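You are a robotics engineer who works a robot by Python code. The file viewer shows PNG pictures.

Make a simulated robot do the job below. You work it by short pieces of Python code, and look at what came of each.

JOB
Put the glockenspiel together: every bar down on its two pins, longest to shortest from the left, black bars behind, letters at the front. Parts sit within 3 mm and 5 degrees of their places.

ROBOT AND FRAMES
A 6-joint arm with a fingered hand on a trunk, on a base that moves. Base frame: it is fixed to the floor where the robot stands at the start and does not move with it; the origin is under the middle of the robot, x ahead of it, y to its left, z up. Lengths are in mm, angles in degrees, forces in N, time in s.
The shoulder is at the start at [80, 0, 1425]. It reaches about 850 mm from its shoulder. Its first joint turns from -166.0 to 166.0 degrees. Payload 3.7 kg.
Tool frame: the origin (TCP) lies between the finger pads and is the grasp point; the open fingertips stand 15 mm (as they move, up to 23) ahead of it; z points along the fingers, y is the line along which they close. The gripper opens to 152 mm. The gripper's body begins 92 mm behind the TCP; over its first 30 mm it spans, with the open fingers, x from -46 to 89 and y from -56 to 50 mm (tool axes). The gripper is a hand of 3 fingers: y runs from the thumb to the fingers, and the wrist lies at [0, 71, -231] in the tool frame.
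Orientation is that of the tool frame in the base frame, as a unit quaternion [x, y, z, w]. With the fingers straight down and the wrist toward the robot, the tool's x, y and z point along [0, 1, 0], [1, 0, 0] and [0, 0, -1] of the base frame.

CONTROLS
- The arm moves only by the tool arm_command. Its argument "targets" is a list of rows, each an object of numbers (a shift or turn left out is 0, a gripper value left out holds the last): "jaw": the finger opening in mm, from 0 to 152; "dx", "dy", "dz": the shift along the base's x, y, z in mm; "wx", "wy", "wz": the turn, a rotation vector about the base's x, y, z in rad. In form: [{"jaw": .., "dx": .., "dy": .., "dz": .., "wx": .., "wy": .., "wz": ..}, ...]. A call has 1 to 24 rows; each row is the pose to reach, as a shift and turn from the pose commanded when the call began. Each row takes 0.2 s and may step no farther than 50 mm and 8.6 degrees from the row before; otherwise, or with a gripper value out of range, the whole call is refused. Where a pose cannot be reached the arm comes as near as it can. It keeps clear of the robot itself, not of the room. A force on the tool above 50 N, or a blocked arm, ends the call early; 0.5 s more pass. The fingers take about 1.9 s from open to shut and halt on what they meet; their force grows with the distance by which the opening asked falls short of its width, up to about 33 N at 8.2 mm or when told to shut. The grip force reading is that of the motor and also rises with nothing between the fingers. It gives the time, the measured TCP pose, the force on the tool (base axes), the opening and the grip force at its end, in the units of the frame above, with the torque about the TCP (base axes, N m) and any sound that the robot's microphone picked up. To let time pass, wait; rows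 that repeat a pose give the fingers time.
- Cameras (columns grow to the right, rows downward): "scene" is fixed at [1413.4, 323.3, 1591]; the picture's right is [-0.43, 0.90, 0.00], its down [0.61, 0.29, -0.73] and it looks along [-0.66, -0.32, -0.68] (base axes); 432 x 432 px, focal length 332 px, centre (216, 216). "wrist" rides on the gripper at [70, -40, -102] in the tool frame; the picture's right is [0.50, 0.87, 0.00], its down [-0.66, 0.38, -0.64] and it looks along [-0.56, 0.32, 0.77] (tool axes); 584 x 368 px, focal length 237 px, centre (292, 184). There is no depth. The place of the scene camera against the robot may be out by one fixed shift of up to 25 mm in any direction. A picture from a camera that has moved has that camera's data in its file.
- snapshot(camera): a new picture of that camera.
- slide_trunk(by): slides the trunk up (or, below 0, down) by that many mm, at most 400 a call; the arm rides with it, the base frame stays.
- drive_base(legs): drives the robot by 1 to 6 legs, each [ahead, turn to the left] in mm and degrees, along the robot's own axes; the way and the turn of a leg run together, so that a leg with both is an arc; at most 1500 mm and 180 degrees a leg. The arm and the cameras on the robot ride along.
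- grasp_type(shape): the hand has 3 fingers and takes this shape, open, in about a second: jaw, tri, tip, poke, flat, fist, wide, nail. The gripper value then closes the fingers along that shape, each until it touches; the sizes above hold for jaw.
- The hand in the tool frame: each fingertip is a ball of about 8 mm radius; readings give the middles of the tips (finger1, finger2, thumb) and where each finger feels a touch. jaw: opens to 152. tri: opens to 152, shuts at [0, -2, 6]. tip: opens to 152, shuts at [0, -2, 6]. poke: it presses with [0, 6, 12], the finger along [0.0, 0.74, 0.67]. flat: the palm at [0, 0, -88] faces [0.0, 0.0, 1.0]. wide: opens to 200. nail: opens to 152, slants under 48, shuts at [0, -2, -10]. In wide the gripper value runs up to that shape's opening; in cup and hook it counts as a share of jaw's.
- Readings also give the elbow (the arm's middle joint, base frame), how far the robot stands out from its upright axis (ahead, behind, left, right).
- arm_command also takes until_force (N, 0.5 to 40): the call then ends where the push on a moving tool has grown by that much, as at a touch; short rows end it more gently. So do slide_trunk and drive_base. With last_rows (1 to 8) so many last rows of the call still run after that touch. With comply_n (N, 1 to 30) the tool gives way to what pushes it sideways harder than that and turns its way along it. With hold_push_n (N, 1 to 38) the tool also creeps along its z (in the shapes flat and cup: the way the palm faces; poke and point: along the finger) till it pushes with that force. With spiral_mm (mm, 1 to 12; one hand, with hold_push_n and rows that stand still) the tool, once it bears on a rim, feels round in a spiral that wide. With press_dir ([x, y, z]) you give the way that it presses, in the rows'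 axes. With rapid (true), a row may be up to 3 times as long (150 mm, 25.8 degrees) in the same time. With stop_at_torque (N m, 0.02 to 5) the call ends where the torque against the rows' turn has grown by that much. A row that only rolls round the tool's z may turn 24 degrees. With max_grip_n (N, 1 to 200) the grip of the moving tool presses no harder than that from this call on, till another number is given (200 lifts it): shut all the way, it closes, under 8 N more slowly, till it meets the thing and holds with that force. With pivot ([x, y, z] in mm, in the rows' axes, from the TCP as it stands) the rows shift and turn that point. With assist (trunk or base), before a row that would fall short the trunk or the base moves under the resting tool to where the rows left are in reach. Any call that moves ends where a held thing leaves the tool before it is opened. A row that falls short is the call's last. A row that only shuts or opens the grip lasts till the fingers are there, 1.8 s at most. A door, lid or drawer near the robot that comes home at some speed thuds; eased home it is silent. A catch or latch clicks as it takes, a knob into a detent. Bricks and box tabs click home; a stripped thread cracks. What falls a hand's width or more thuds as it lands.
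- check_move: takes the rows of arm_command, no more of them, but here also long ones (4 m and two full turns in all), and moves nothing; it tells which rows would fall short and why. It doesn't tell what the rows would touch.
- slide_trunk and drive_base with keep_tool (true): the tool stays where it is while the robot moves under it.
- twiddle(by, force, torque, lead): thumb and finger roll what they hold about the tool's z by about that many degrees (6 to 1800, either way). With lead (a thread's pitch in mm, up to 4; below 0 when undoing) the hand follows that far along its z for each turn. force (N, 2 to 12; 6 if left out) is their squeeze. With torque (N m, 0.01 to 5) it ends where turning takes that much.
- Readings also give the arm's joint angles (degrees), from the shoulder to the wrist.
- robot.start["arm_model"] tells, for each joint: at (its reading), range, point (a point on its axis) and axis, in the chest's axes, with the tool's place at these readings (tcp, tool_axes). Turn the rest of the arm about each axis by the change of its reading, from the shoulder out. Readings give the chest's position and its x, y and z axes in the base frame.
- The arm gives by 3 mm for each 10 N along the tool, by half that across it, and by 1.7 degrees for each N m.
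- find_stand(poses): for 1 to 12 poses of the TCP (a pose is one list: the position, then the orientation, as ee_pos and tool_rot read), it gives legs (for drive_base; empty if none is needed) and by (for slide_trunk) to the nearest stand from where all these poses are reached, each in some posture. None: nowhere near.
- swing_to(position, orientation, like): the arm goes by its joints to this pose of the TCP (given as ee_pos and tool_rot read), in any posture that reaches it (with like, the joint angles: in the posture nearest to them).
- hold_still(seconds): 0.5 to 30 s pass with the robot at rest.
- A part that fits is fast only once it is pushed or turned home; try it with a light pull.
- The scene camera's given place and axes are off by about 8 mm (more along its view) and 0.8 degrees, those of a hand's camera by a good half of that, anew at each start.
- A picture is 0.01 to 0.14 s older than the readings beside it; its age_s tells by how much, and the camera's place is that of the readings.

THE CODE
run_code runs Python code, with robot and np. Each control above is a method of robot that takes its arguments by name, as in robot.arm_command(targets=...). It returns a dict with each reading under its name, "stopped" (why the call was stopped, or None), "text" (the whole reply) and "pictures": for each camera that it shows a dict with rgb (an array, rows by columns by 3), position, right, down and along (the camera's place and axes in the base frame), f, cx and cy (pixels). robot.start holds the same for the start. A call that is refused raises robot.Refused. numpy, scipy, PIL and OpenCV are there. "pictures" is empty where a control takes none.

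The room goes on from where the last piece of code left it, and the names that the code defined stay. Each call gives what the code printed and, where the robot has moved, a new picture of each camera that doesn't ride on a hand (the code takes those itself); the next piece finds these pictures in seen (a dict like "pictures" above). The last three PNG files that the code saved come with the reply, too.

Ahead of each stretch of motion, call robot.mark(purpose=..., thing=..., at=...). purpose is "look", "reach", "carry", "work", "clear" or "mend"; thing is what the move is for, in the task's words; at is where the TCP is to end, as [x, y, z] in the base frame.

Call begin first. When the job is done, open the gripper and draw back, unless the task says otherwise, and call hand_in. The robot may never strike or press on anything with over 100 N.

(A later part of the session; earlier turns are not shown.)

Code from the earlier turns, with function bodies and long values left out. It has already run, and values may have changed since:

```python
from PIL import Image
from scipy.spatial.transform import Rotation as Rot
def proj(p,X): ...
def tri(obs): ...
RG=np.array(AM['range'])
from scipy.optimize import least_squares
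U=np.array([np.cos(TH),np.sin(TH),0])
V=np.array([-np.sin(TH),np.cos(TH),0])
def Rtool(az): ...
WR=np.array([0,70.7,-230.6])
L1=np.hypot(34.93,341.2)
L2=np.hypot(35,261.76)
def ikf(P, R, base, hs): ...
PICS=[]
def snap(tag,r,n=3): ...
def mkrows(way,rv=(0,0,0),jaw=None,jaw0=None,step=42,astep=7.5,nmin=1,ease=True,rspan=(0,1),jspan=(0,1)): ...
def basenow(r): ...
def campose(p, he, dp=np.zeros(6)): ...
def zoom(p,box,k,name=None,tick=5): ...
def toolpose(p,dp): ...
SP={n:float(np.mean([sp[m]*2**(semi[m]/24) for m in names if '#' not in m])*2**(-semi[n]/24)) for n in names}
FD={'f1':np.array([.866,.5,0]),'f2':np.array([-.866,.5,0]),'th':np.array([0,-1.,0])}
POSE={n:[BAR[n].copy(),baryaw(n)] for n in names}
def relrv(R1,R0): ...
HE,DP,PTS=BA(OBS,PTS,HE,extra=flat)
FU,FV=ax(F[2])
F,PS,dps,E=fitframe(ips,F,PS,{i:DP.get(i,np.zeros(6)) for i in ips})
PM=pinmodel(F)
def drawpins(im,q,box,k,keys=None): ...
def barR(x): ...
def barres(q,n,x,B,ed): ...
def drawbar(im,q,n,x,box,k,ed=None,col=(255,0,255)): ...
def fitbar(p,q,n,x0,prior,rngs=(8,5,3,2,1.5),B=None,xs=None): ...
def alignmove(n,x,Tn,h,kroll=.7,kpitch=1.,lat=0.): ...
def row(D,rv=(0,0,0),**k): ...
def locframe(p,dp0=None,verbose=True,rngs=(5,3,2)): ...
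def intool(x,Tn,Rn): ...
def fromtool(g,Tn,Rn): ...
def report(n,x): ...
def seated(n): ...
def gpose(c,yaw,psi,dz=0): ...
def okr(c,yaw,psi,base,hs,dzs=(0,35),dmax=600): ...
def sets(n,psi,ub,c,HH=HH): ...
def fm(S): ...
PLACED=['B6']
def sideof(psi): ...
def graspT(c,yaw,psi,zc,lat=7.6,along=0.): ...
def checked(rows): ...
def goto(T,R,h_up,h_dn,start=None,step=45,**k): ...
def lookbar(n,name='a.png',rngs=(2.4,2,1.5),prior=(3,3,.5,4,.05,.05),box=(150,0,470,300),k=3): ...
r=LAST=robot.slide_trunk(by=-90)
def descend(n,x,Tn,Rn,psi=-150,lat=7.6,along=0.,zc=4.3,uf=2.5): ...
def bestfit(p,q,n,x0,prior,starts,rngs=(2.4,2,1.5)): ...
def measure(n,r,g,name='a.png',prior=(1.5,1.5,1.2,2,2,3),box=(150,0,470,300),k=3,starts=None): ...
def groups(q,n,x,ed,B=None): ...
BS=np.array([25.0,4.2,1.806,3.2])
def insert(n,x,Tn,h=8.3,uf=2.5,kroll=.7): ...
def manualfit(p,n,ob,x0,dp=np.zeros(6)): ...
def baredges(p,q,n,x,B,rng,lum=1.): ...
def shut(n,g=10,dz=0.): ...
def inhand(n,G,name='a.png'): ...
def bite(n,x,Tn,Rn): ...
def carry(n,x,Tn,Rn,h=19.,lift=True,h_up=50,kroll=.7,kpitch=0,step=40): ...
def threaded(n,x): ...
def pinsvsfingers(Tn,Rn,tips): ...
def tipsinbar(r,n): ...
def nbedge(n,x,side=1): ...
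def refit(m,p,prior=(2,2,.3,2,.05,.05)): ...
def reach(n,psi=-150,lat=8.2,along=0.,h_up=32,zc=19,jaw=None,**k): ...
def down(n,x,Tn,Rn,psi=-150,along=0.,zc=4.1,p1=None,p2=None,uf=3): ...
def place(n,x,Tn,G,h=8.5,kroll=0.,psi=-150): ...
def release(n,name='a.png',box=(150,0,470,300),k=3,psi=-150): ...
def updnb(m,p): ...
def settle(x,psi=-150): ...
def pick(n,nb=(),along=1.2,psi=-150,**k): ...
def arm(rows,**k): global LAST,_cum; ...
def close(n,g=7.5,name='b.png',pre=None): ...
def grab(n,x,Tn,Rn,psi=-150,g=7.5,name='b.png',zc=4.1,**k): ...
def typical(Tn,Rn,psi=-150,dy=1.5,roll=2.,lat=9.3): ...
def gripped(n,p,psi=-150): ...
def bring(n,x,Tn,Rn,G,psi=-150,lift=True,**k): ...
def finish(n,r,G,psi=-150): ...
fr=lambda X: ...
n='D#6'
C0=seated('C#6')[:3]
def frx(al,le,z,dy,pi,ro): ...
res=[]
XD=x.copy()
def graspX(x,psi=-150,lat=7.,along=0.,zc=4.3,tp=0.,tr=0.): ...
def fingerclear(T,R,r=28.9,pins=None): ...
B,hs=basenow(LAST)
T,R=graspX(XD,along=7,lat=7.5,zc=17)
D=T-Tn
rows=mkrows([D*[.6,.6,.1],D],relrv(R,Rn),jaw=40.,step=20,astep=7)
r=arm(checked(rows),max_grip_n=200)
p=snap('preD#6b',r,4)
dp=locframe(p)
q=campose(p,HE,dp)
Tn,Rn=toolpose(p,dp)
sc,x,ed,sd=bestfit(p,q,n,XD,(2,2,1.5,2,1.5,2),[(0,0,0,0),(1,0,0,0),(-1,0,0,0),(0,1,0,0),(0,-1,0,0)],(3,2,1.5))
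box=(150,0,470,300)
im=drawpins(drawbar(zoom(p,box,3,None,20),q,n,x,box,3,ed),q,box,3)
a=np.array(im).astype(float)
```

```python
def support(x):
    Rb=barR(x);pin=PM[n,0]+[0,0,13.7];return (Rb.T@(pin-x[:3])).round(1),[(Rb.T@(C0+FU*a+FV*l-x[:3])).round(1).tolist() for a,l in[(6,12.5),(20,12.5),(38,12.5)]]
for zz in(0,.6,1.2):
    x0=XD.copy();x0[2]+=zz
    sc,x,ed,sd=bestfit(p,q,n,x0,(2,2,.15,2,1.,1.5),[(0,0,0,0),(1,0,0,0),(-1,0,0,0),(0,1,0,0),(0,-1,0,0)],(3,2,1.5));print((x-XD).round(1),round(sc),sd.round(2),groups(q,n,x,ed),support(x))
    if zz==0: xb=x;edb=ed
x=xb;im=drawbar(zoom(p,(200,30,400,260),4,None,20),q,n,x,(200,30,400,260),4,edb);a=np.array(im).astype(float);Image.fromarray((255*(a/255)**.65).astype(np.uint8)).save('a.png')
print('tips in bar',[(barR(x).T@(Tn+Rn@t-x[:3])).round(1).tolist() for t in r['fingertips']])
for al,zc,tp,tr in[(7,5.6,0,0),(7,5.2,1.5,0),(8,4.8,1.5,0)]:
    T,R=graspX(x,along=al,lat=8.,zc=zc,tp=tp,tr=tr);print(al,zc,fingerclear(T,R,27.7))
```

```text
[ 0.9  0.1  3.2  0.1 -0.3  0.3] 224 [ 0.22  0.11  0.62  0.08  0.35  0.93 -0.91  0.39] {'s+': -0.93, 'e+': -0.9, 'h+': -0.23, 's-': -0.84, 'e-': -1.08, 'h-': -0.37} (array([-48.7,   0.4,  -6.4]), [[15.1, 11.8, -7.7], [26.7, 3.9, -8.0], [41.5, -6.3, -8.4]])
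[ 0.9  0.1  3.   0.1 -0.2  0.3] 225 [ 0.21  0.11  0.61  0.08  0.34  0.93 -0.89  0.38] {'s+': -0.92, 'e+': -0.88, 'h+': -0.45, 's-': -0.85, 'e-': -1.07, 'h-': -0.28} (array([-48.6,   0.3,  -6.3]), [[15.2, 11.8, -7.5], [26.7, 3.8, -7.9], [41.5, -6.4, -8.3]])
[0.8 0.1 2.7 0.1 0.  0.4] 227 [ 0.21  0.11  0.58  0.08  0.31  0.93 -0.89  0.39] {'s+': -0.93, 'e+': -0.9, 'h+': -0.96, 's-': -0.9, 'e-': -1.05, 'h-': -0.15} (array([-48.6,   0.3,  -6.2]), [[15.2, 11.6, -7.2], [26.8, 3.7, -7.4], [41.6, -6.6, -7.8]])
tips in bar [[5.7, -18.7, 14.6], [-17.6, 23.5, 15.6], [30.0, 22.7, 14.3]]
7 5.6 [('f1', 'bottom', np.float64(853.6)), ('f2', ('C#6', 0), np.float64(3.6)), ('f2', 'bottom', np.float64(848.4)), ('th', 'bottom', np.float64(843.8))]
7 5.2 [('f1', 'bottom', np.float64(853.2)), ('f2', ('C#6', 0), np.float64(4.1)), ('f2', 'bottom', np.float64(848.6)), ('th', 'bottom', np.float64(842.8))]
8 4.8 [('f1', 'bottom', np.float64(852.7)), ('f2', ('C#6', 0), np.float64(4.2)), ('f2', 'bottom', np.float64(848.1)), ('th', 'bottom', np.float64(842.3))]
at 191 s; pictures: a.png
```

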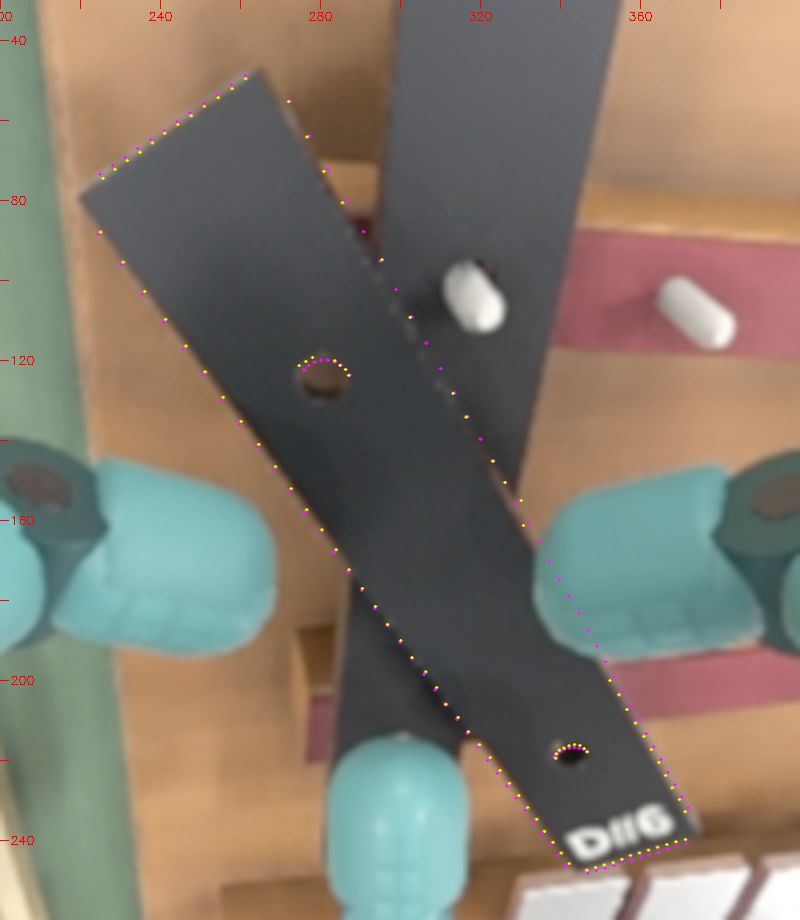

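```python
pA=[z for z in PICS if z['tag']=='drop'][-1];dpA=locframe(pA);qA=campose(pA,HE,dpA);pB=p;qB=q
def joint(n,views,x0,rngs=(4,3,2,1.5)):
    y=np.r_[x0,[-.4]*len(views)]
    for rng in rngs:
        E=[baredges(p_,q_,n,y[:6],BS,rng,1.) for p_,q_ in views];SG=[np.array([e[3] for e in ed]) for ed in E]
        f=lambda y:np.concatenate([barres(q_,n,y[:6],BS,ed)+y[6+i]/sg for i,((p_,q_),ed,sg) in enumerate(zip(views,E,SG))]+[(y[6:]+.4)/.3])
        s=least_squares(f,y,loss='soft_l1',x_scale='jac');y=s.x
    return y,E,np.sqrt(np.diag(np.linalg.inv(s.jac.T@s.jac))),np.median(np.abs(s.fun))
for x0 in (XD,x):
    y,E,sd,md=joint(n,[(pA,qA),(pB,qB)],x0);print((y[:6]-XD).round(1),y[6:].round(2),sd.round(2),md.round(2),support(y[:6]))
for nm,(pp,qq) in dict(A=(pA,qA),B=(pB,qB)).items():
    sc,xc,ed,sd=bestfit(pp,qq,'C#6',seated('C#6'),(1,1,1,1,1,3),[(0,0,0,0)],(3,2,1.5));print(nm,'C#6',(xc-seated('C#6')).round(1),len(ed),sd.round(2))
print(BS)
z_=zoom(pB,(310,190,400,260),11,None,10);a=np.array(z_).astype(float);Image.fromarray((255*(a/255)**.55).astype(np.uint8)).save('a.png')
z_=zoom(pB,(210,35,330,140),8,None,10);a=np.array(z_).astype(float);Image.fromarray((255*(a/255)**.65).astype(np.uint8)).save('b.png')
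```

```text
pins 7 1 dp [-1.2   0.32  0.48] [-0.07 -0.16  0.01] med 0.11
[ 0.3 -0.2  1.   0.3  0.9 -0. ] [-0.03 -0.39] [0.07 0.06 0.13 0.07 0.12 0.56 0.13 0.09] 0.56 (array([-48.1,   0.1,  -5.1]), [[15.8, 11.1, -5.1], [27.2, 3.1, -5.3], [42.0, -7.2, -5.5]])
[ 0.3  0.3  2.4  0.3  0.4 -5.5] [-0.85 -0.57] [0.08 0.06 0.16 0.06 0.15 0.71 0.18 0.09] 0.38 (array([-48.3,   0.6,  -6.2]), [[15.5, 11.7, -5.7], [27.0, 3.8, -6.7], [41.8, -6.4, -8.0]])
A C#6 [  0.2   0.4  -0.   -0.5  -1.7 -16.2] 67 [0.09 0.12 0.49 0.12 0.27 0.88 0.72 0.51]
B C#6 [ 0.8 -0.9  0.   0.3 -0.6  0.5] 57 [ 0.09  0.27  0.78  0.25  0.65  1.02 -0.38  0.27]
[25.     4.2    1.806  3.2  ]
at 191 s; pictures: a.png, b.png
```

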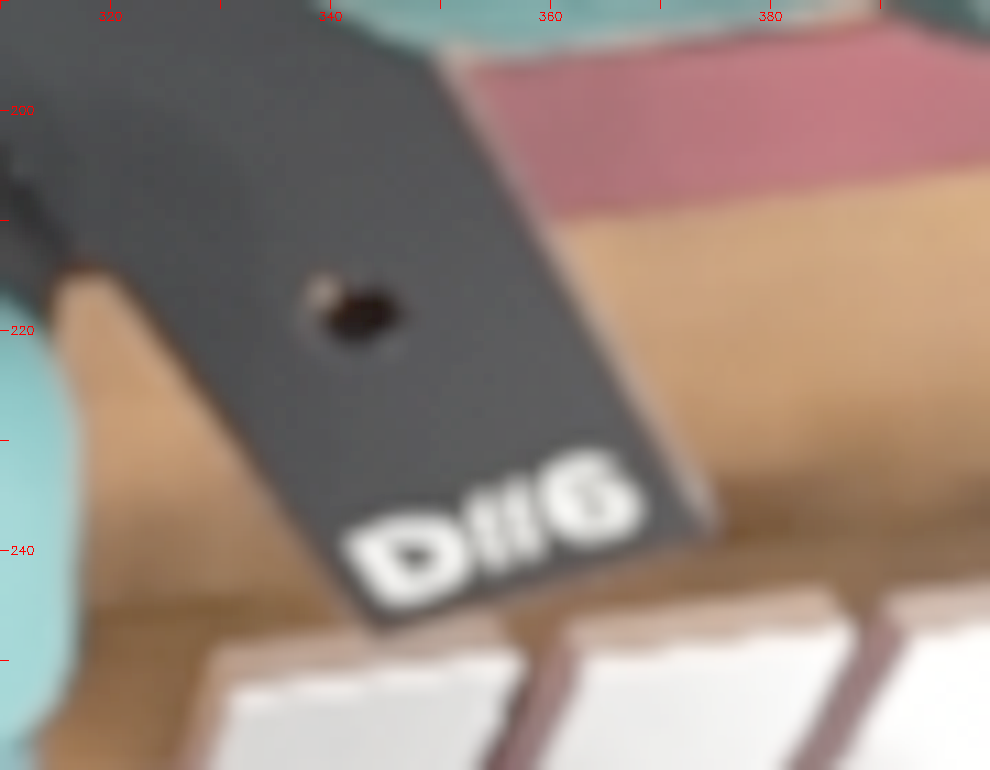

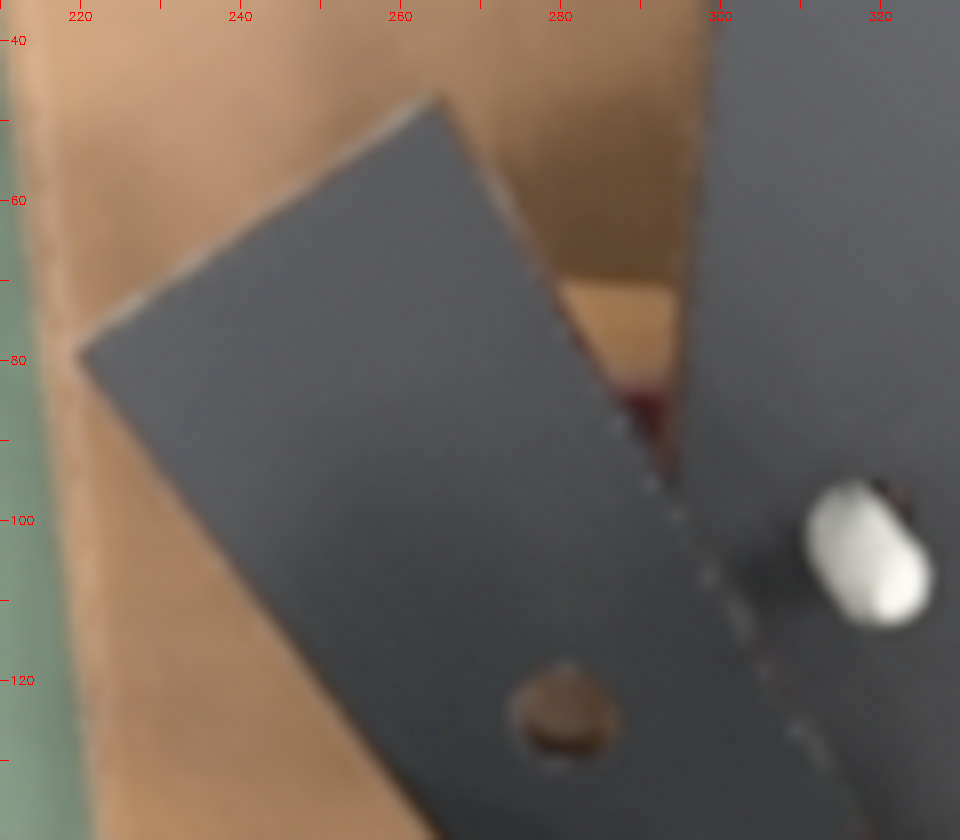

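```python
OA={'fl':(199.6,121.),'fr':(205.5,85.8),'h1':(255.3,128.7)}
OB={'fl':(219.5,79.5),'fr':(264.5,48.),'h1':(280.5,124.3),'nl':(344.5,248.3),'nr':(374.,238.5),'h0':(342.6,218.3)}
for k in OA: X,e=tri([(qA,*OA[k]),(qB,*OB[k])]);print(k,fr(X),e,(barR(XD).T@(X-XD[:3])).round(1))
L=SP[n]*BS[2]/2;S=SP[n]/2;W=12.5;M={'h0':(-S,0,0),'h1':(S,0,0),'fl':(L,W,0),'fr':(L,-W,0),'nl':(-L,W,0),'nr':(-L,-W,0)}
for views in([(qB,OB)],[(qA,OA),(qB,OB)]):
    s_=least_squares(lambda x:np.concatenate([proj(q_,x[:3]+barR(x)@M[k])-v for q_,ob in views for k,v in ob.items()]),XD);print((s_.x-XD).round(1),s_.fun.round(1),support(s_.x))
XM=s_.x
```

```text
fl [ 51.7  46.2 840.9] [0.0, 0.0] [72.2 12.3 -0.2]
fr [ 65.5  26.6 844.9] [0.2, 0.2] [ 72.3 -12.   -0.7]
h1 [ 32.3  18.3 846. ] [0.1, 0.1] [40.1 -0.1 -0.6]
[ 0.  -0.5 -0.4  0.5  1.4  1. ] [-0.1  0.2  0.2  0.  -0.  -0.1 -0.8  0.1  0.9 -0.1 -0.3 -0.1] (array([-47.8,   0. ,  -4.2]), [[16.1, 10.8, -3.8], [27.5, 2.7, -3.8], [42.2, -7.7, -3.6]])
[ 0.2 -0.3  0.2  0.5  0.9  0. ] [ 0.5  0.1 -0.3 -1.   0.2  0.6 -0.5  0.1  0.1 -0.   0.   0.3 -0.9 -0.2  1.  -0.  -0.2 -0. ] (array([-48. ,   0.2,  -4.4]), [[15.9, 11.0, -4.4], [27.3, 3.0, -4.5], [42.1, -7.4, -4.7]])
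at 191 s; pictures: none, as the robot has not moved
```

```python
x=XM.copy();x[2]-=.15
T,R=graspX(x,along=8,lat=7.9,zc=5.,tp=1.5);print(fingerclear(T,R,27.7))
D=T-Tn;rv=relrv(R,Rn);nz=-barR(x)[:,2];dn=(D@nz)*nz;dl=D-dn;print(D.round(1),dl.round(1),np.degrees(rv).round(1))
rows=[row(dl*min(1,2*f_)+dn*f_,rv*min(1,2*f_)) for f_ in(.25,.5,.72,.88,1)]
r=arm(checked(rows),until_force=2.5);print(r.get('touch'))
p=snap('downD#6b',r,4);dp=locframe(p);q=campose(p,HE,dp);Tn,Rn=toolpose(p,dp)
print('tips in bar',[(barR(x).T@(Tn+Rn@t-x[:3])).round(1).tolist() for t in r['fingertips']])
im=drawbar(zoom(p,(200,30,400,280),4,None,20),q,n,x,(200,30,400,280),4);a=np.array(im).astype(float);Image.fromarray((255*(a/255)**.65).astype(np.uint8)).save('a.png')
```

```text
[('f1', 'bottom', np.float64(849.8)), ('f2', ('C#6', 0), np.float64(1.7)), ('f2', 'bottom', np.float64(845.5)), ('th', 'bottom', np.float64(838.7))]
[  1.7  -2.  -13.2] [ 1.2  0.8 -0.1] [-1.7  1.2  0.3]
t 192.4 ee [906.0, -84.8, 842.6] az -107.82 F [-0.2, -1.1, -0.5] w 38.9 g 0.0 q [6.1, 52.0, 0.0, 47.5, 26.4, -90.7, 98.4] stop None
   arm error change [ 0.6 -0.9 -1.1]
None
pins 8 1 dp [-1.31 -0.21  0.76] [-0.02 -0.11  0.09] med 0.16
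tips in bar [[7.3, -20.3, 4.0], [-15.9, 22.0, 5.3], [31.6, 21.1, 3.2]]
at 192 s; pictures: scene, a.png
```

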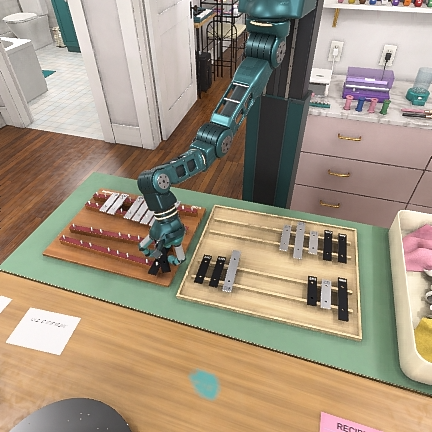

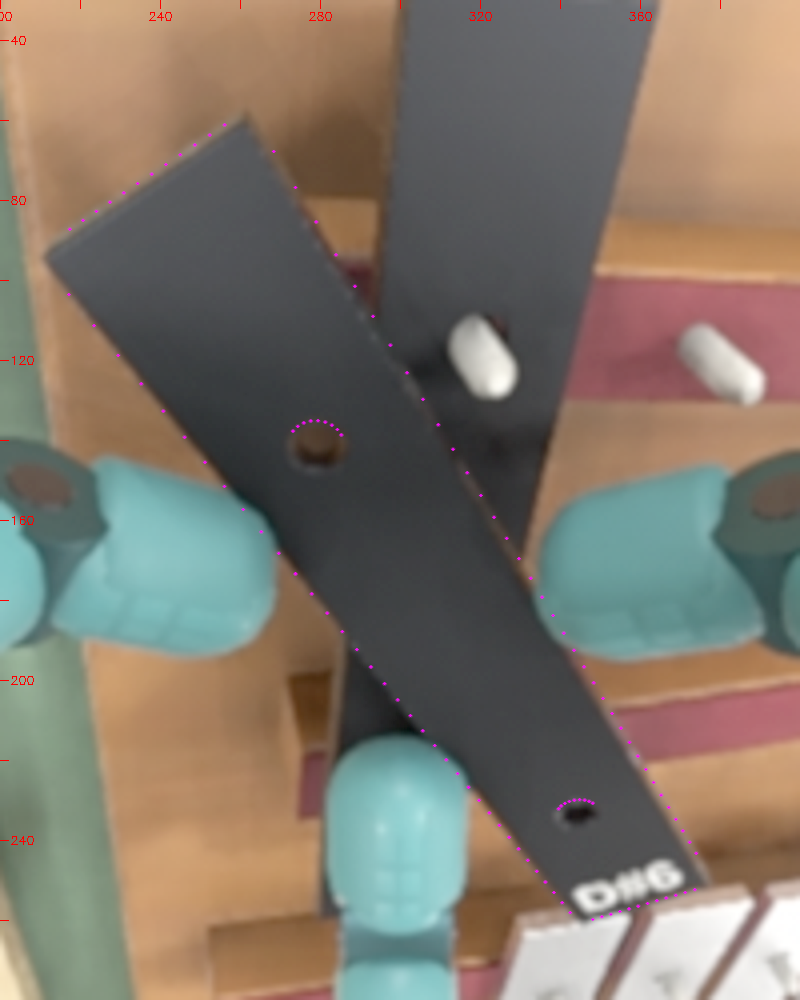

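```python
Rb=barR(x);rv=Rb@np.radians([-1.9,0,0]);D=Rb@[0,0,-.65]+np.cross(rv,-Rb@[0,0,10.])*0
rows=[row(D*.5,rv*.5,jaw=35.),row(D,rv,jaw=0.),row(D,rv,jaw=0.),row(D,rv,jaw=0.)]
r=arm(rows,max_grip_n=7.5);print(r['fingertips'],r.get('touch'))
p=snap('gripD#6b',r,4);dp=locframe(p);q=campose(p,HE,dp);Tn,Rn=toolpose(p,dp);bite(n,x,Tn,Rn)
im=drawbar(zoom(p,(200,30,400,280),4,None,20),q,n,x,(200,30,400,280),4);a=np.array(im).astype(float);Image.fromarray((255*(a/255)**.65).astype(np.uint8)).save('a.png')
```

```text
t 193.6 ee [904.9, -85.3, 841.9] az -107.88 F [0.1, 0.5, 2.0] w 32.0 g 4.8 q [5.5, 50.2, 0.0, 50.9, 25.1, -90.8, 98.5] stop None
   arm error change [-1.1 -0.4 -0.1]
[[22.2, 13.2, -9.7], [-20.6, 11.5, -10.2], [0.1, -22.9, -9.4]] [[18.0, 9.5, -3.7], [-14.1, 14.2, -2.0], [5.2, -16.9, -2.1]]
pins 9 1 dp [-0.41  0.39  0.6 ] [ 0.07 -0.09 -0.07] med 0.13
touch in bar axes [[8.9, -12.1, -1.8], [-11.2, 13.4, -3.8], [25.4, 12.0, -4.7]]
at 194 s; pictures: scene, a.png
```

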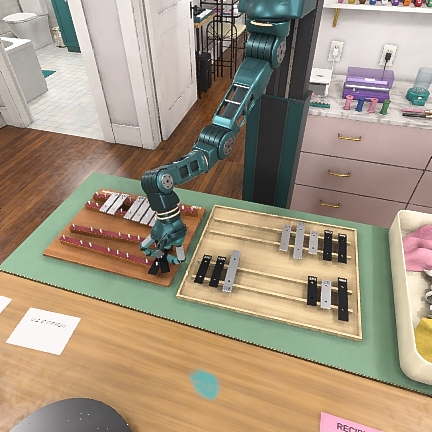

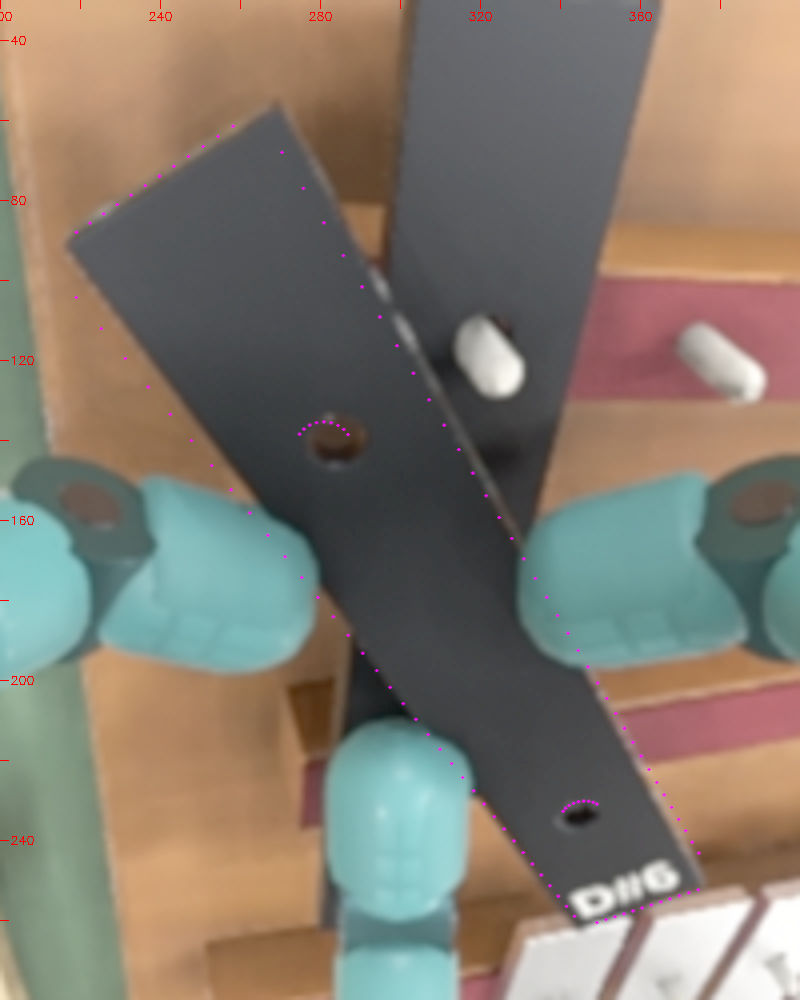

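```python
def cornerfit(q,n,ob,x0):
    L=SP[n]*BS[2]/2;S=SP[n]/2;W=12.5;M={'h0':(-S,0,0),'h1':(S,0,0),'fl':(L,W,0),'fr':(L,-W,0),'nl':(-L,W,0),'nr':(-L,-W,0)}
    s_=least_squares(lambda x:np.concatenate([proj(q,x[:3]+barR(x)@M[k])-v for k,v in ob.items()]),x0);print('corner fit',(s_.x-x0).round(1),np.abs(s_.fun).max().round(1));return s_.x
x1=cornerfit(q,n,{'fl':(216.3,90.6),'fr':(269.3,56.5),'h1':(283.8,139.3),'nl':(345.5,262.2),'nr':(376.3,251.5),'h0':(344.5,233.7)},x);G=intool(x1,Tn,Rn);print(G[0].round(1));bite(n,x1,Tn,Rn)
robot.mark(purpose='carry',thing='bar '+n,at=(seated(n)[:3]+[0,8,4]).round().tolist())
rv=barR(x1)@np.radians([1.5,-1.5,0])
r=arm([row([0,0,2.5]),row([0,0,7.],rv)]);print(r['fingertips'],r.get('touch'))
p=snap('liftD#6b',r,4);dp=locframe(p);q=campose(p,HE,dp);Tn,Rn=toolpose(p,dp);x=fromtool(G,Tn,Rn)
im=drawbar(zoom(p,(200,30,400,280),4,None,20),q,n,x,(200,30,400,280),4);a=np.array(im).astype(float);Image.fromarray((255*(a/255)**.65).astype(np.uint8)).save('a.png')
```

```text
corner fit [ 0.4 -0.6 -0.5 -1.4  0.3  1.5] 1.0
[ 3.6 11.6 -5. ]
touch in bar axes [[9.2, -11.3, -0.8], [-11.4, 13.7, -3.7], [25.1, 13.1, -4.2]]
t 194.5 ee [905.7, -85.0, 847.8] az -107.92 F [0.4, -0.1, -0.9] w 30.3 g 7.3 q [6.5, 50.4, 0.0, 51.8, 27.5, -91.9, 98.5] stop None
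   arm error change [ 0.8  0.3 -1.1]
[[23.1, 13.9, -9.1], [-17.3, 9.5, -11.8], [0.8, -21.2, -10.9]] [[17.8, 11.9, -2.4], [-10.8, 11.0, -4.1], [5.0, -15.7, -4.1]]
pins 8 1 dp [-0.28 -0.09  1.04] [ 0.03 -0.09  0.01] med 0.14
at 194 s; pictures: scene, a.png
```

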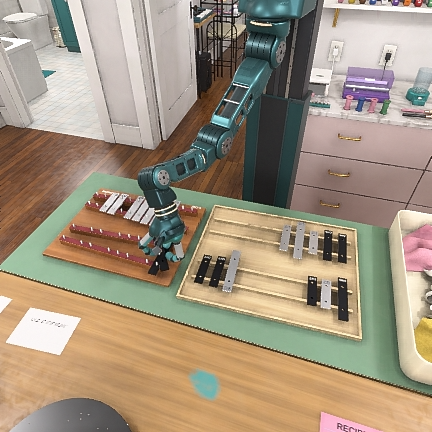

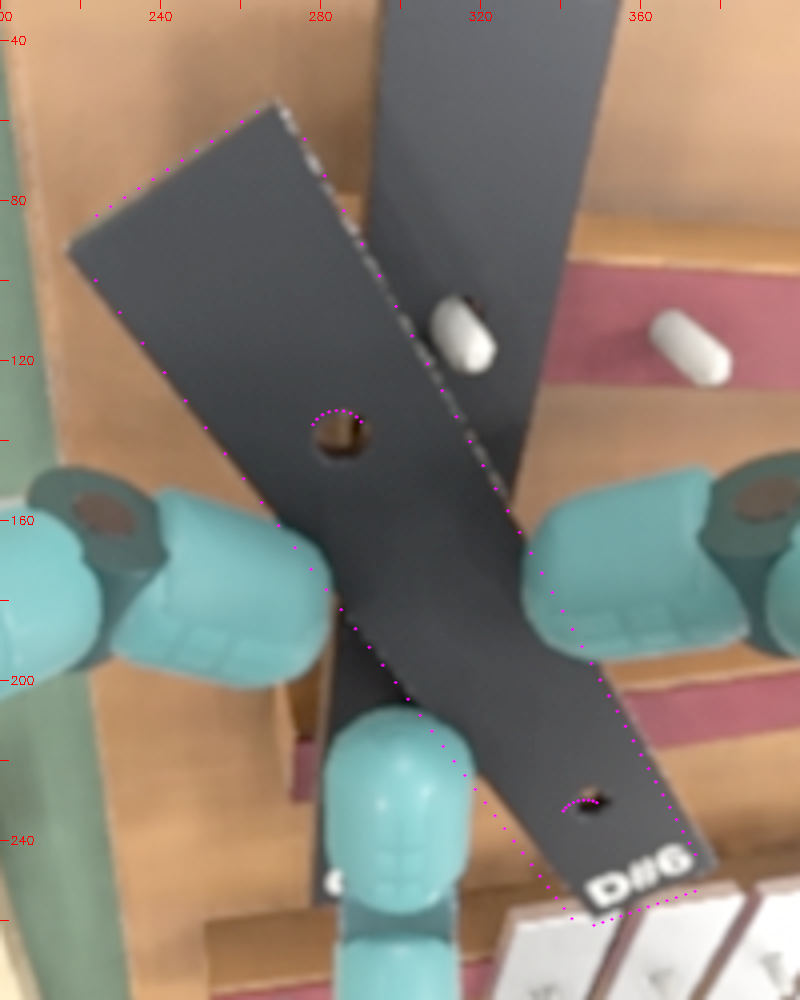

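```python
x1=cornerfit(q,n,{'fl':(216.8,92),'fr':(269.8,56.),'h1':(285.5,138.8),'nl':(348.8,259.3),'nr':(379.3,247.3),'h0':(347.5,230.3)},x);G=intool(x1,Tn,Rn);print(x1.round(1),G[0].round(1));bite(n,x1,Tn,Rn);print(support(x1))
sc,x2,ed,sd=bestfit(p,q,n,x1,(1,1,1,1,1,2),[(0,0,0,0)],(2,1.5));print((x2-x1).round(1),sc,sd.round(2));bite(n,x2,Tn,Rn)
```

```text
corner fit [ 0.9 -1.1 -0.5  1.2 -1.   2.1] 0.9
[906.6 -96.3 856.1  42.5   4.4  -6. ] [ 4.8 12.2 -4.2]
touch in bar axes [[6.7, -11.3, -1.0], [-6.7, 14.0, -1.2], [24.3, 13.6, -2.4]]
(array([-47.4,   3.7,  -7.2]), [[16.4, 14.8, -10.7], [27.9, 6.8, -10.6], [42.7, -3.4, -10.6]])
[ 0.6  0.5  3.2 -0.3 -1.3  0.1] 193.2755609541665 [ 0.22  0.13  0.51  0.08  0.27  1.09 -0.73  0.5 ]
touch in bar axes [[6.1, -10.9, -4.4], [-7.5, 14.3, -4.3], [23.4, 14.1, -6.2]]
at 194 s; pictures: none, as the robot has not moved
```

```python
def alignto(n,x,Tn,h,pitch=0.,roll=5.,lat=0.):
    xd=np.r_[(PM[n,0]+PM[n,1])/2+[0,0,h+4.2]+FV*lat,F[2],pitch,roll]
    xd[:2]+=(barR(xd)@[0,0,3.2])[:2]
    Rd=barR(xd)@barR(x).T
    return xd[:3]+Rd@(Tn-x[:3])-Tn,Rot.from_matrix(Rd).as_rotvec()
x=x1.copy();x[2]+=.5;G=intool(x,Tn,Rn)
rows=[];N=10;xe=np.r_[seated(n)[:3]+[0,0,19],F[2],0,5]
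for i in range(1,N+1):
    t=i/N;sm=lambda a,b:(lambda u:u*u*(3-2*u))(np.clip((t-a)/(b-a),0,1))
    xi=x.copy();xi[:2]+=(xe[:2]-x[:2])*sm(.2,1);xi[3]+=(xe[3]-x[3])*sm(.15,1);xi[4]+=(xe[4]-x[4])*sm(0,.4);xi[5]+=(xe[5]-x[5])*sm(0,.7)
    xi[2]=x[2]+(865-x[2])*sm(-.1,.35)+(xe[2]-865)*sm(.65,1)
    Rd=barR(xi)@barR(x).T;rows.append(row(xi[:3]+Rd@(Tn-x[:3])-Tn,Rot.from_matrix(Rd).as_rotvec()))
r=arm(checked(rows));print(r['fingertips'],r.get('touch'))
p=snap('mD#6',r,4);dp=locframe(p);q=campose(p,HE,dp);Tn,Rn=toolpose(p,dp);x=fromtool(G,Tn,Rn)
im=drawpins(drawbar(zoom(p,(200,30,400,280),4,None,20),q,n,x,(200,30,400,280),4),q,(200,30,400,280),4);a=np.array(im).astype(float);Image.fromarray((255*(a/255)**.65).astype(np.uint8)).save('a.png');report(n,x)
```

```text
t 196.8 ee [915.4, -109.7, 857.1] az -141.58 F [0.0, 0.2, -0.3] w 30.3 g 7.7 q [12.0, 52.3, 0.0, 48.3, 31.0, -78.2, 126.2] stop None
   arm error change [0.1 0.3 1.7]
[[23.1, 13.9, -9.1], [-17.3, 9.5, -11.8], [0.6, -21.2, -11.6]] [[17.9, 12.0, -1.3], [-9.2, 11.0, -4.0], [4.3, -15.4, -4.2]]
pins 7 0 dp [-0.29  0.18  0.4 ] [-0.07 -0.04 -0.14] med 0.11
yaw err 0.2 pitch -0.2 roll 5.2 | pin minus hole (along,left,height): [[-0.59, -0.31, 19.0], [-0.59, -0.59, 19.2]]
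at 197 s; pictures: scene, a.png
```

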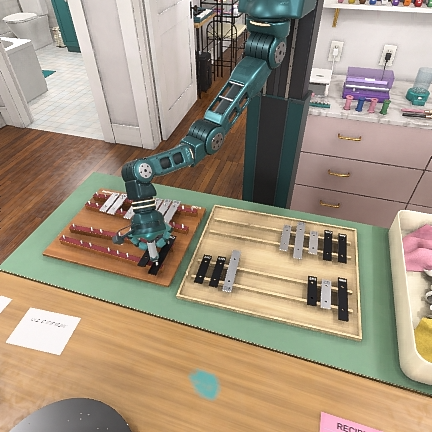

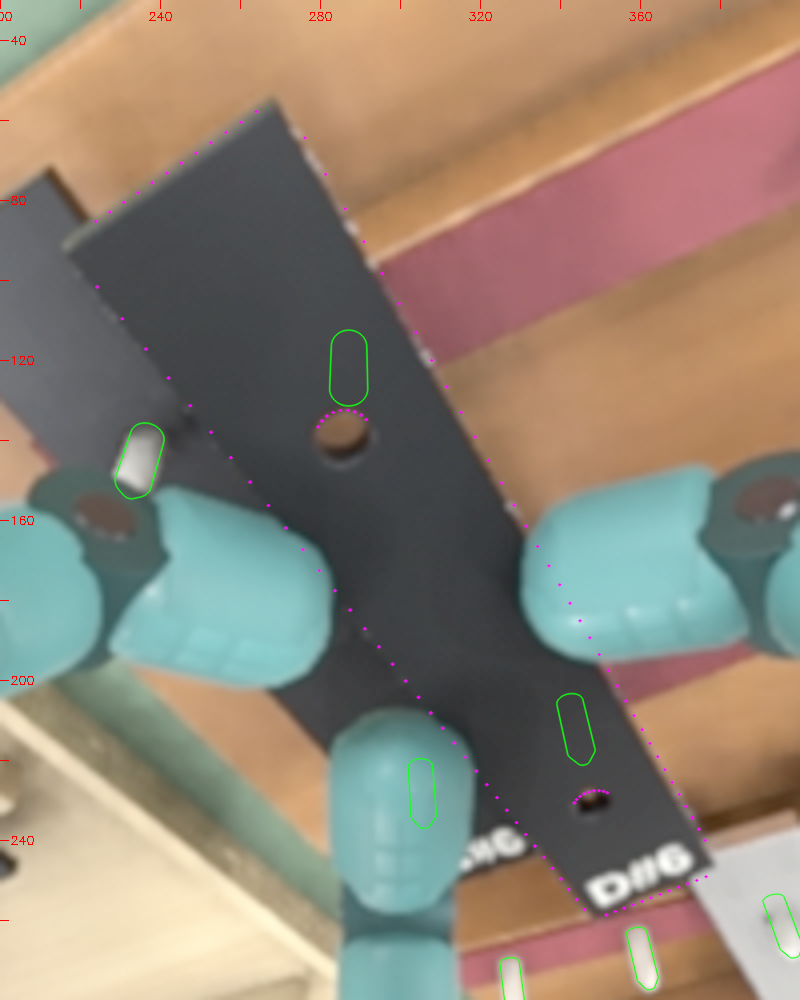

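```python
r=insert(n,x,Tn,h=8.3,uf=3.2,kroll=0.)
p=snap('mD#6',r,4);dp=locframe(p);q=campose(p,HE,dp);Tn,Rn=toolpose(p,dp);x=fromtool(G,Tn,Rn)
im=drawpins(drawbar(zoom(p,(200,30,400,280),4,None,20),q,n,x,(200,30,400,280),4),q,(200,30,400,280),4);a=np.array(im).astype(float);Image.fromarray((255*(a/255)**.65).astype(np.uint8)).save('a.png');report(n,x)
```

```text
insert [ -0.5  -0.5 -10.8] [-0.   0.2 -0.2]
t 198.3 ee [914.1, -111.1, 843.7] az -141.93 F [0.9, -0.9, -0.5] w 30.2 g 7.3 q [11.9, 51.9, 0.0, 46.6, 30.8, -76.4, 125.6] stop None
   arm error change [-0.8 -0.9 -2.6]
[[17.5, 12.8, -1.2], [-9.6, 10.6, -4.6], [4.9, -14.9, -5.0]]
pins 9 0 dp [-0.3   1.08  1.13] [-0.01 -0.08 -0.06] med 0.13
yaw err -0.09 pitch 0.2 roll 5.1 | pin minus hole (along,left,height): [[1.14, -0.45, 7.5], [1.14, -0.32, 7.3]]
at 198 s; pictures: scene, a.png
```

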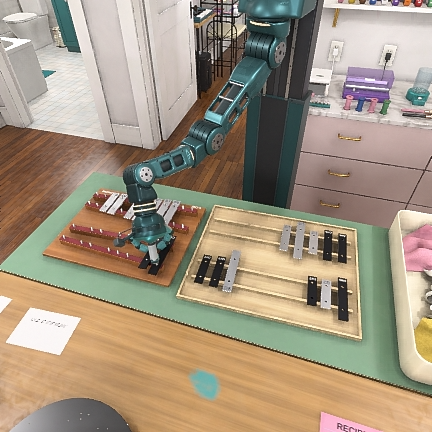

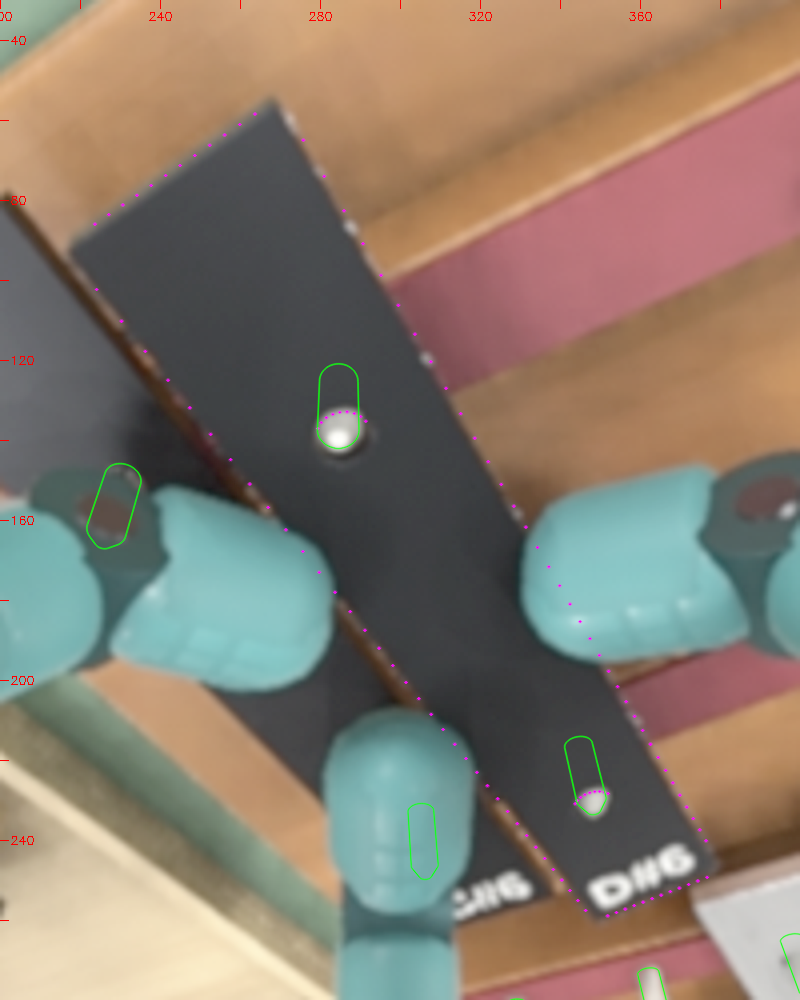

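```python
xs=release(n);print(LAST['text'])
```

```text
t 199.7 ee [915.7, -109.9, 844.9] az -141.94 F [-0.1, 0.0, -0.1] w 36.4 g 0.0 q [12.0, 52.1, 0.0, 46.6, 30.8, -76.5, 125.7] stop None
   arm error change [1.4 2.4 0.4]
37.91919880710395 [[23.3, 13.6, -10.3], [-23.7, 14.0, -9.5], [-0.2, -27.0, -10.0]] [None, None, [-2.7, -40.7, -5.6]]
pins 9 0 dp [-0.4   0.39  1.35] [-0.11 -0.03  0.04] med 0.12
SEATED? D#6 score 242 yaw err -0.1 pitch 0.0 roll -0.7 | pin minus hole (along,left,height): [[0.48, 0.22, 0.4], [0.48, 0.36, 0.4]]
clock: 199.7
ee_pos: [915.7, -109.9, 844.9]
tool_rot: [0.899, -0.438, -0.015, 0.014]
ft_force: [-0.1, 0.0, -0.1]
wrist_torque: [-0.01, 0.0, -0.04]
gripper_width: 36.4
grip_force: 0.0
shape: nail
fingertips: [[23.3, 13.6, -10.3], [-23.7, 14.0, -9.5], [-0.2, -27.0, -10.0]]
touch: [-, -, [-2.7, -40.7, -5.6]]
joint angles: [12.0, 52.1, 0.0, 46.6, 30.8, -76.5, 125.7]
elbow: [611.5, -83.2, 1072.1]
joints allow a turn about the tool's z of: [40.0, -20.0]
trunk travel left (down, up): [-617.0, 223.0]
robot x, y, heading: [252.2, -0.2, -3.1]
stands out: [777.0, 268.0, 304.0, 304.0]
chest position: [252.8, -0.3, 1255.9]
chest axes: [[0.9983, -0.0582, 0.0], [0.0582, 0.9983, 0.0001], [0.0, -0.0001, 1.0]]
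stops so far: 1
at 200 s; pictures: scene, a.png
```

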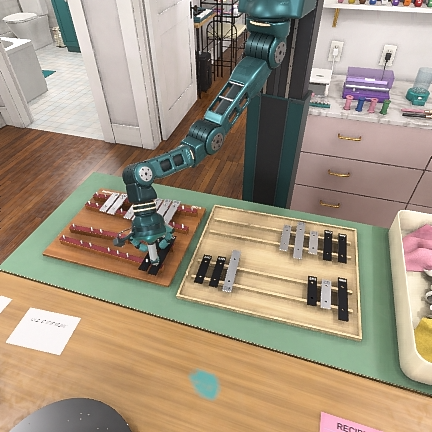

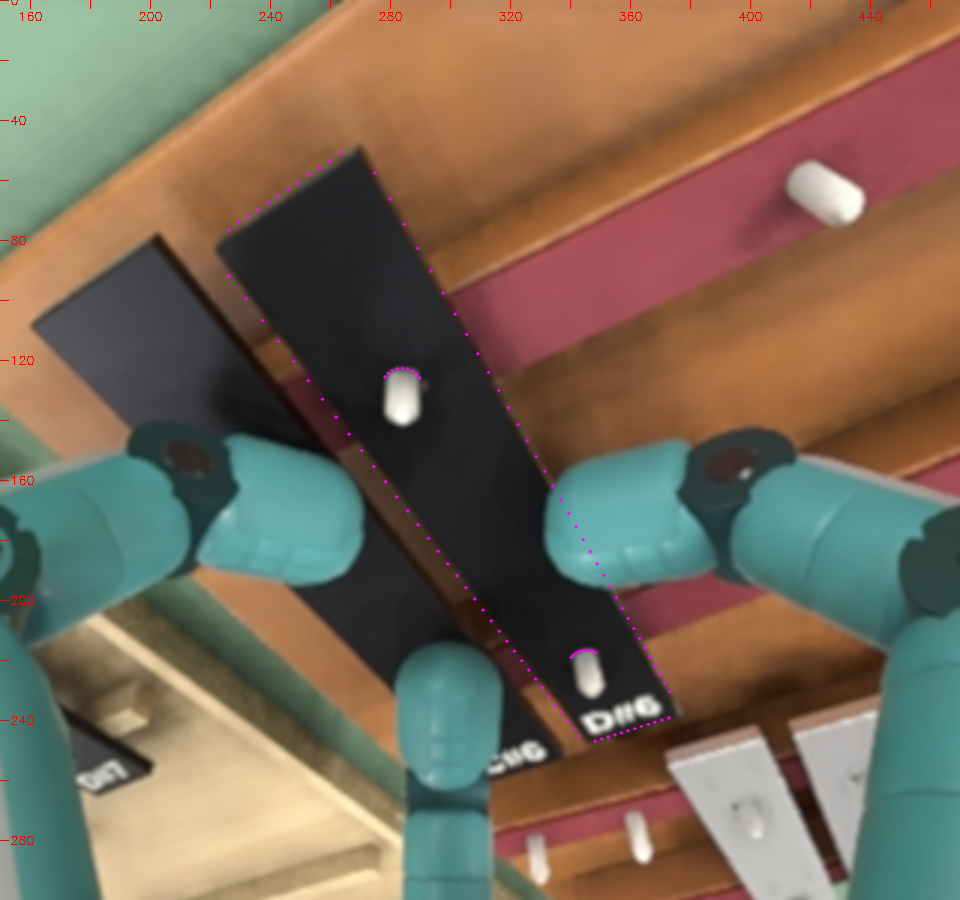

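```python
print(RG,L1,L2,L1+L2,WR)
REM=[m for m in POSE if m not in PLACED];print(REM)
def flatx(m): return np.r_[POSE[m][0],POSE[m][1],0,0]
def thumbsign(psi): return {-150:1,30:-1,150:1,-30:-1}.get(psi,0)   # pitch sign that lowers the thumb of the pair
def gX(x,psi,lat=7.,along=0.,zs=5.3,roll=0.,pitch=0.):
    "zs: height of the single finger's ball over the bar top; roll lowers the pair"
    s=sideof(psi);return graspX(x,psi,lat,along,zs-27.5*np.sin(np.radians(roll)),pitch*thumbsign(psi),-roll*s)
def okpose(T,R,base,hs,dmax=600):
    q,d,e=ikf(T,R,base,hs)
    if q is None or d>dmax or q[5]<-113 or abs(q[6])>170.5 or q[3]>142 or abs(q[0])>160: return None
    eu=e@U
    if (e[2]<915 and eu>=537) or (eu<537 and np.hypot(537-eu,max(e[2]-815,0))<100): return None
    return q
def srcposes(m,psi):
    x=flatx(m);return [gX(x,psi,zs=19,roll=3),gX(x,psi,roll=6,pitch=2),gX(x,psi,zs=45,roll=3,pitch=1)]
def dstposes(m,psi):
    x=seated(m);return [gX(x,psi,lat=10,zs=13,roll=0,pitch=1),gX(x,psi,lat=10,zs=45,roll=0,pitch=1)]
def feas(poses,ub,c,h,hs,psi):
    b=U*ub+V*c
    for T,R in poses:
        q=okpose(T,R,(b[0],b[1],9+h),hs)
        if q is None or (psi==-150 and q[6]<0): return False
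    return True
HSs=list(range(1100,1480,20));Hh=list(range(-58,59,4))
def table(poses,psi,ub,cs):
    for c in cs:
        S=[(h,hs) for h in Hh for hs in HSs if feas(poses,ub,c,h,hs,psi)]
        if S: S=np.array(S);print('   c',c,'n',len(S),'h',S[:,0].min(),S[:,0].max(),'hs',S[:,1].min(),S[:,1].max())
for m in['F#6','G7','F#7']:
    print(m,'src');table(srcposes(m,-150),-150,270,range(-140,21,20));print(m,'dst');table(dstposes(m,-150),-150,270,{'F#6':range(-60,41,20),'G7':range(-140,-19,20),'F#7':range(-260,-159,20)}[m])
```

```text
[[-164.  164.]
 [ -66.  124.]
 [   0.    0.]
 [   2.  147.]
 [-164.  164.]
 [-115.   55.]
 [-172.  172.]] 342.9833011970116 264.0895635953833 607.072864792395 [   0.    70.7 -230.6]
['C6', 'D6', 'C7', 'F7', 'G7', 'F#6', 'G#6', 'A#6', 'C#7', 'D#7', 'F#7']
F#6 src
   c -20 n 3 h 58 58 hs 1200 1240
   c 0 n 34 h 42 58 hs 1100 1280
   c 20 n 73 h 26 58 hs 1100 1320
F#6 dst
   c -60 n 259 h -58 42 hs 1100 1320
   c -40 n 216 h -58 30 hs 1100 1300
   c -20 n 174 h -58 22 hs 1100 1280
   c 0 n 126 h -58 10 hs 1100 1240
   c 20 n 81 h -58 -2 hs 1100 1200
   c 40 n 25 h -54 -18 hs 1100 1140
G7 src
   c -40 n 8 h 54 58 hs 1180 1280
   c -20 n 46 h 38 58 hs 1100 1320
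   c 0 n 91 h 22 58 hs 1100 1340
   c 20 n 136 h 10 58 hs 1100 1340
G7 dst
   c -140 n 241 h -58 42 hs 1100 1380
   c -120 n 206 h -58 30 hs 1100 1360
   c -100 n 173 h -58 18 hs 1100 1340
   c -80 n 137 h -58 6 hs 1100 1300
   c -60 n 91 h -58 -10 hs 1100 1260
   c -40 n 37 h -58 -26 hs 1100 1180
F#7 src
   c -100 n 7 h 54 58 hs 1180 1260
   c -80 n 43 h 38 58 hs 1100 1300
   c -60 n 84 h 26 58 hs 1100 1320
   c -40 n 129 h 14 58 hs 1100 1340
   c -20 n 178 h -2 58 hs 1100 1340
   c 0 n 227 h -18 58 hs 1100 1360
   c 20 n 287 h -42 58 hs 1100 1360
F#7 dst
   c -260 n 220 h -58 34 hs 1100 1300
   c -240 n 177 h -58 22 hs 1100 1280
   c -220 n 132 h -58 14 hs 1100 1260
   c -200 n 84 h -58 -2 hs 1100 1220
   c -180 n 31 h -54 -18 hs 1100 1160
at 200 s; pictures: none, as the robot has not moved
```

```python
def both(m,psi,ub,c,psd=None):
    s=srcposes(m,psi);d=dstposes(m,psd or psi)
    A={(h,hs) for h in Hh for hs in HSs if feas(s,ub,c,h,hs,psi)};B_={(h,hs) for h in Hh for hs in HSs if feas(d,ub,c,h,hs,psd or psi)}
    return A,B_
def rng_(S):
    if not S: return '-'
    S=np.array(list(S));return 'n%d h%d..%d hs%d..%d'%(len(S),S[:,0].min(),S[:,0].max(),S[:,1].min(),S[:,1].max())
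for c in(-190,-220,-250,-280):
    print('c',c)
    for m,psi in[('C7',-90),('C6',-90),('F7',-90),('G#6',-90),('A#6',-90),('C#7',-150),('D#7',-150)]:
        A,B_=both(m,psi,272,c);print('  ',m,'src',rng_(A),'| dst',rng_(B_),'| both',rng_(A&B_))
for ub,c in[(251,-39),(268,-12),(270,-95),(272,-220)]:
    A,B_=both('D6',-150,ub,c,30);print('D6',ub,c,'src',rng_(A),'| dst',rng_(B_),'| both',rng_(A&B_))
    for m in['C7','C6','F7']:
        A,B_=both(m,-150,ub,c);print('  ',m,'src',rng_(A),'| dst',rng_(B_),'| both',rng_(A&B_))
```

```text
c -190
   C7 src n397 h-58..58 hs1160..1460 | dst n31 h-58..6 hs1400..1440 | both n24 h-58..6 hs1400..1440
   C6 src n402 h-58..58 hs1140..1460 | dst n146 h-58..58 hs1340..1460 | both n113 h-58..58 hs1340..1460
   F7 src n381 h-58..58 hs1100..1440 | dst - | both -
   G#6 src n360 h-58..58 hs1100..1420 | dst n15 h-58..-6 hs1180..1240 | both n15 h-58..-6 hs1180..1240
   A#6 src n314 h-58..58 hs1100..1380 | dst - | both -
   C#7 src n379 h-58..58 hs1100..1380 | dst n276 h-58..42 hs1100..1340 | both n241 h-58..42 hs1100..1340
   D#7 src n387 h-58..58 hs1100..1400 | dst n211 h-58..30 hs1100..1300 | both n179 h-58..26 hs1100..1300
c -220
   C7 src n398 h-58..58 hs1160..1460 | dst n45 h-58..34 hs1400..1460 | both n19 h-38..34 hs1400..1460
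   C6 src n384 h-58..58 hs1120..1460 | dst n165 h-58..58 hs1320..1460 | both n101 h-58..58 hs1320..1460
   F7 src n369 h-58..58 hs1100..1420 | dst - | both -
   G#6 src n330 h-58..58 hs1100..1400 | dst n35 h-58..10 hs1180..1280 | both n31 h-58..10 hs1180..1280
   A#6 src n257 h-42..58 hs1100..1340 | dst n15 h-58..-6 hs1180..1240 | both n5 h-22..-6 hs1240..1240
   C#7 src n369 h-58..58 hs1100..1380 | dst n336 h-58..54 hs1100..1360 | both n286 h-58..54 hs1100..1360
   D#7 src n380 h-58..58 hs1100..1380 | dst n275 h-58..42 hs1100..1340 | both n240 h-58..42 hs1100..1340
c -250
   C7 src n394 h-58..58 hs1140..1460 | dst n58 h-58..58 hs1380..1460 | both n20 h-10..58 hs1380..1460
   C6 src n378 h-58..58 hs1100..1440 | dst n192 h-58..58 hs1300..1460 | both n97 h-58..58 hs1300..1440
   F7 src n350 h-58..58 hs1100..1400 | dst n13 h-58..-22 hs1400..1420 | both -
   G#6 src n286 h-50..58 hs1100..1360 | dst n63 h-58..30 hs1180..1300 | both n29 h-30..30 hs1220..1300
   A#6 src n206 h-26..58 hs1100..1320 | dst n35 h-58..10 hs1180..1280 | both n2 h2..10 hs1240..1260
   C#7 src n272 h-34..58 hs1100..1360 | dst n388 h-58..58 hs1100..1380 | both n236 h-34..58 hs1100..1360
   D#7 src n368 h-58..58 hs1100..1380 | dst n334 h-58..54 hs1100..1360 | both n282 h-58..54 hs1100..1360
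c -280
   C7 src n380 h-58..58 hs1100..1440 | dst n70 h-58..58 hs1400..1460 | both n18 h10..58 hs1400..1440
   C6 src n357 h-58..58 hs1100..1420 | dst n220 h-58..58 hs1280..1460 | both n82 h-50..58 hs1280..1420
   F7 src n315 h-58..58 hs1100..1380 | dst n29 h-58..2 hs1400..1440 | both -
   G#6 src n226 h-34..58 hs1100..1320 | dst n89 h-58..38 hs1180..1320 | both n25 h-10..38 hs1220..1300
   A#6 src n129 h-6..58 hs1100..1260 | dst n61 h-58..30 hs1180..1300 | both n2 h22..30 hs1220..1240
   C#7 src n190 h-6..58 hs1100..1340 | dst n426 h-58..58 hs1100..1400 | both n181 h-6..58 hs1100..1340
   D#7 src n263 h-30..58 hs1100..1360 | dst n387 h-58..58 hs1100..1380 | both n225 h-30..58 hs1100..1360
D6 251 -39 src n397 h-58..58 hs1100..1400 | dst n32 h-58..58 hs1340..1440 | both n4 h14..46 hs1360..1400
   C7 src n157 h10..58 hs1200..1460 | dst n282 h-58..50 hs1100..1400 | both n20 h14..42 hs1200..1320
   C6 src n72 h38..58 hs1180..1460 | dst n391 h-58..58 hs1200..1460 | both n71 h38..58 hs1200..1460
   F7 src - | dst n85 h-58..-10 hs1100..1240 | both -
D6 268 -12 src n401 h-58..58 hs1120..1420 | dst n47 h-58..58 hs1340..1440 | both n29 h-18..58 hs1340..1420
   C7 src n199 h-2..58 hs1200..1460 | dst n240 h-58..42 hs1100..1380 | both n24 h2..30 hs1220..1320
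   C6 src n116 h22..58 hs1200..1460 | dst n373 h-58..58 hs1200..1460 | both n113 h22..58 hs1200..1460
   F7 src n26 h50..58 hs1260..1460 | dst n45 h-58..-26 hs1100..1200 | both -
D6 270 -95 src n399 h-58..58 hs1100..1420 | dst n28 h-54..58 hs1400..1460 | both -
   C7 src n10 h54..58 hs1320..1460 | dst n354 h-58..58 hs1120..1460 | both -
   C6 src - | dst n371 h-58..58 hs1220..1460 | both -
   F7 src - | dst n212 h-58..34 hs1100..1360 | both -
D6 272 -220 src n233 h-18..58 hs1120..1380 | dst n1 h54..54 hs1460..1460 | both -
   C7 src - | dst n367 h-58..58 hs1200..1460 | both -
   C6 src - | dst n392 h-58..58 hs1200..1460 | both -
   F7 src - | dst n355 h-58..58 hs1160..1460 | both -
at 200 s; pictures: none, as the robot has not moved
```

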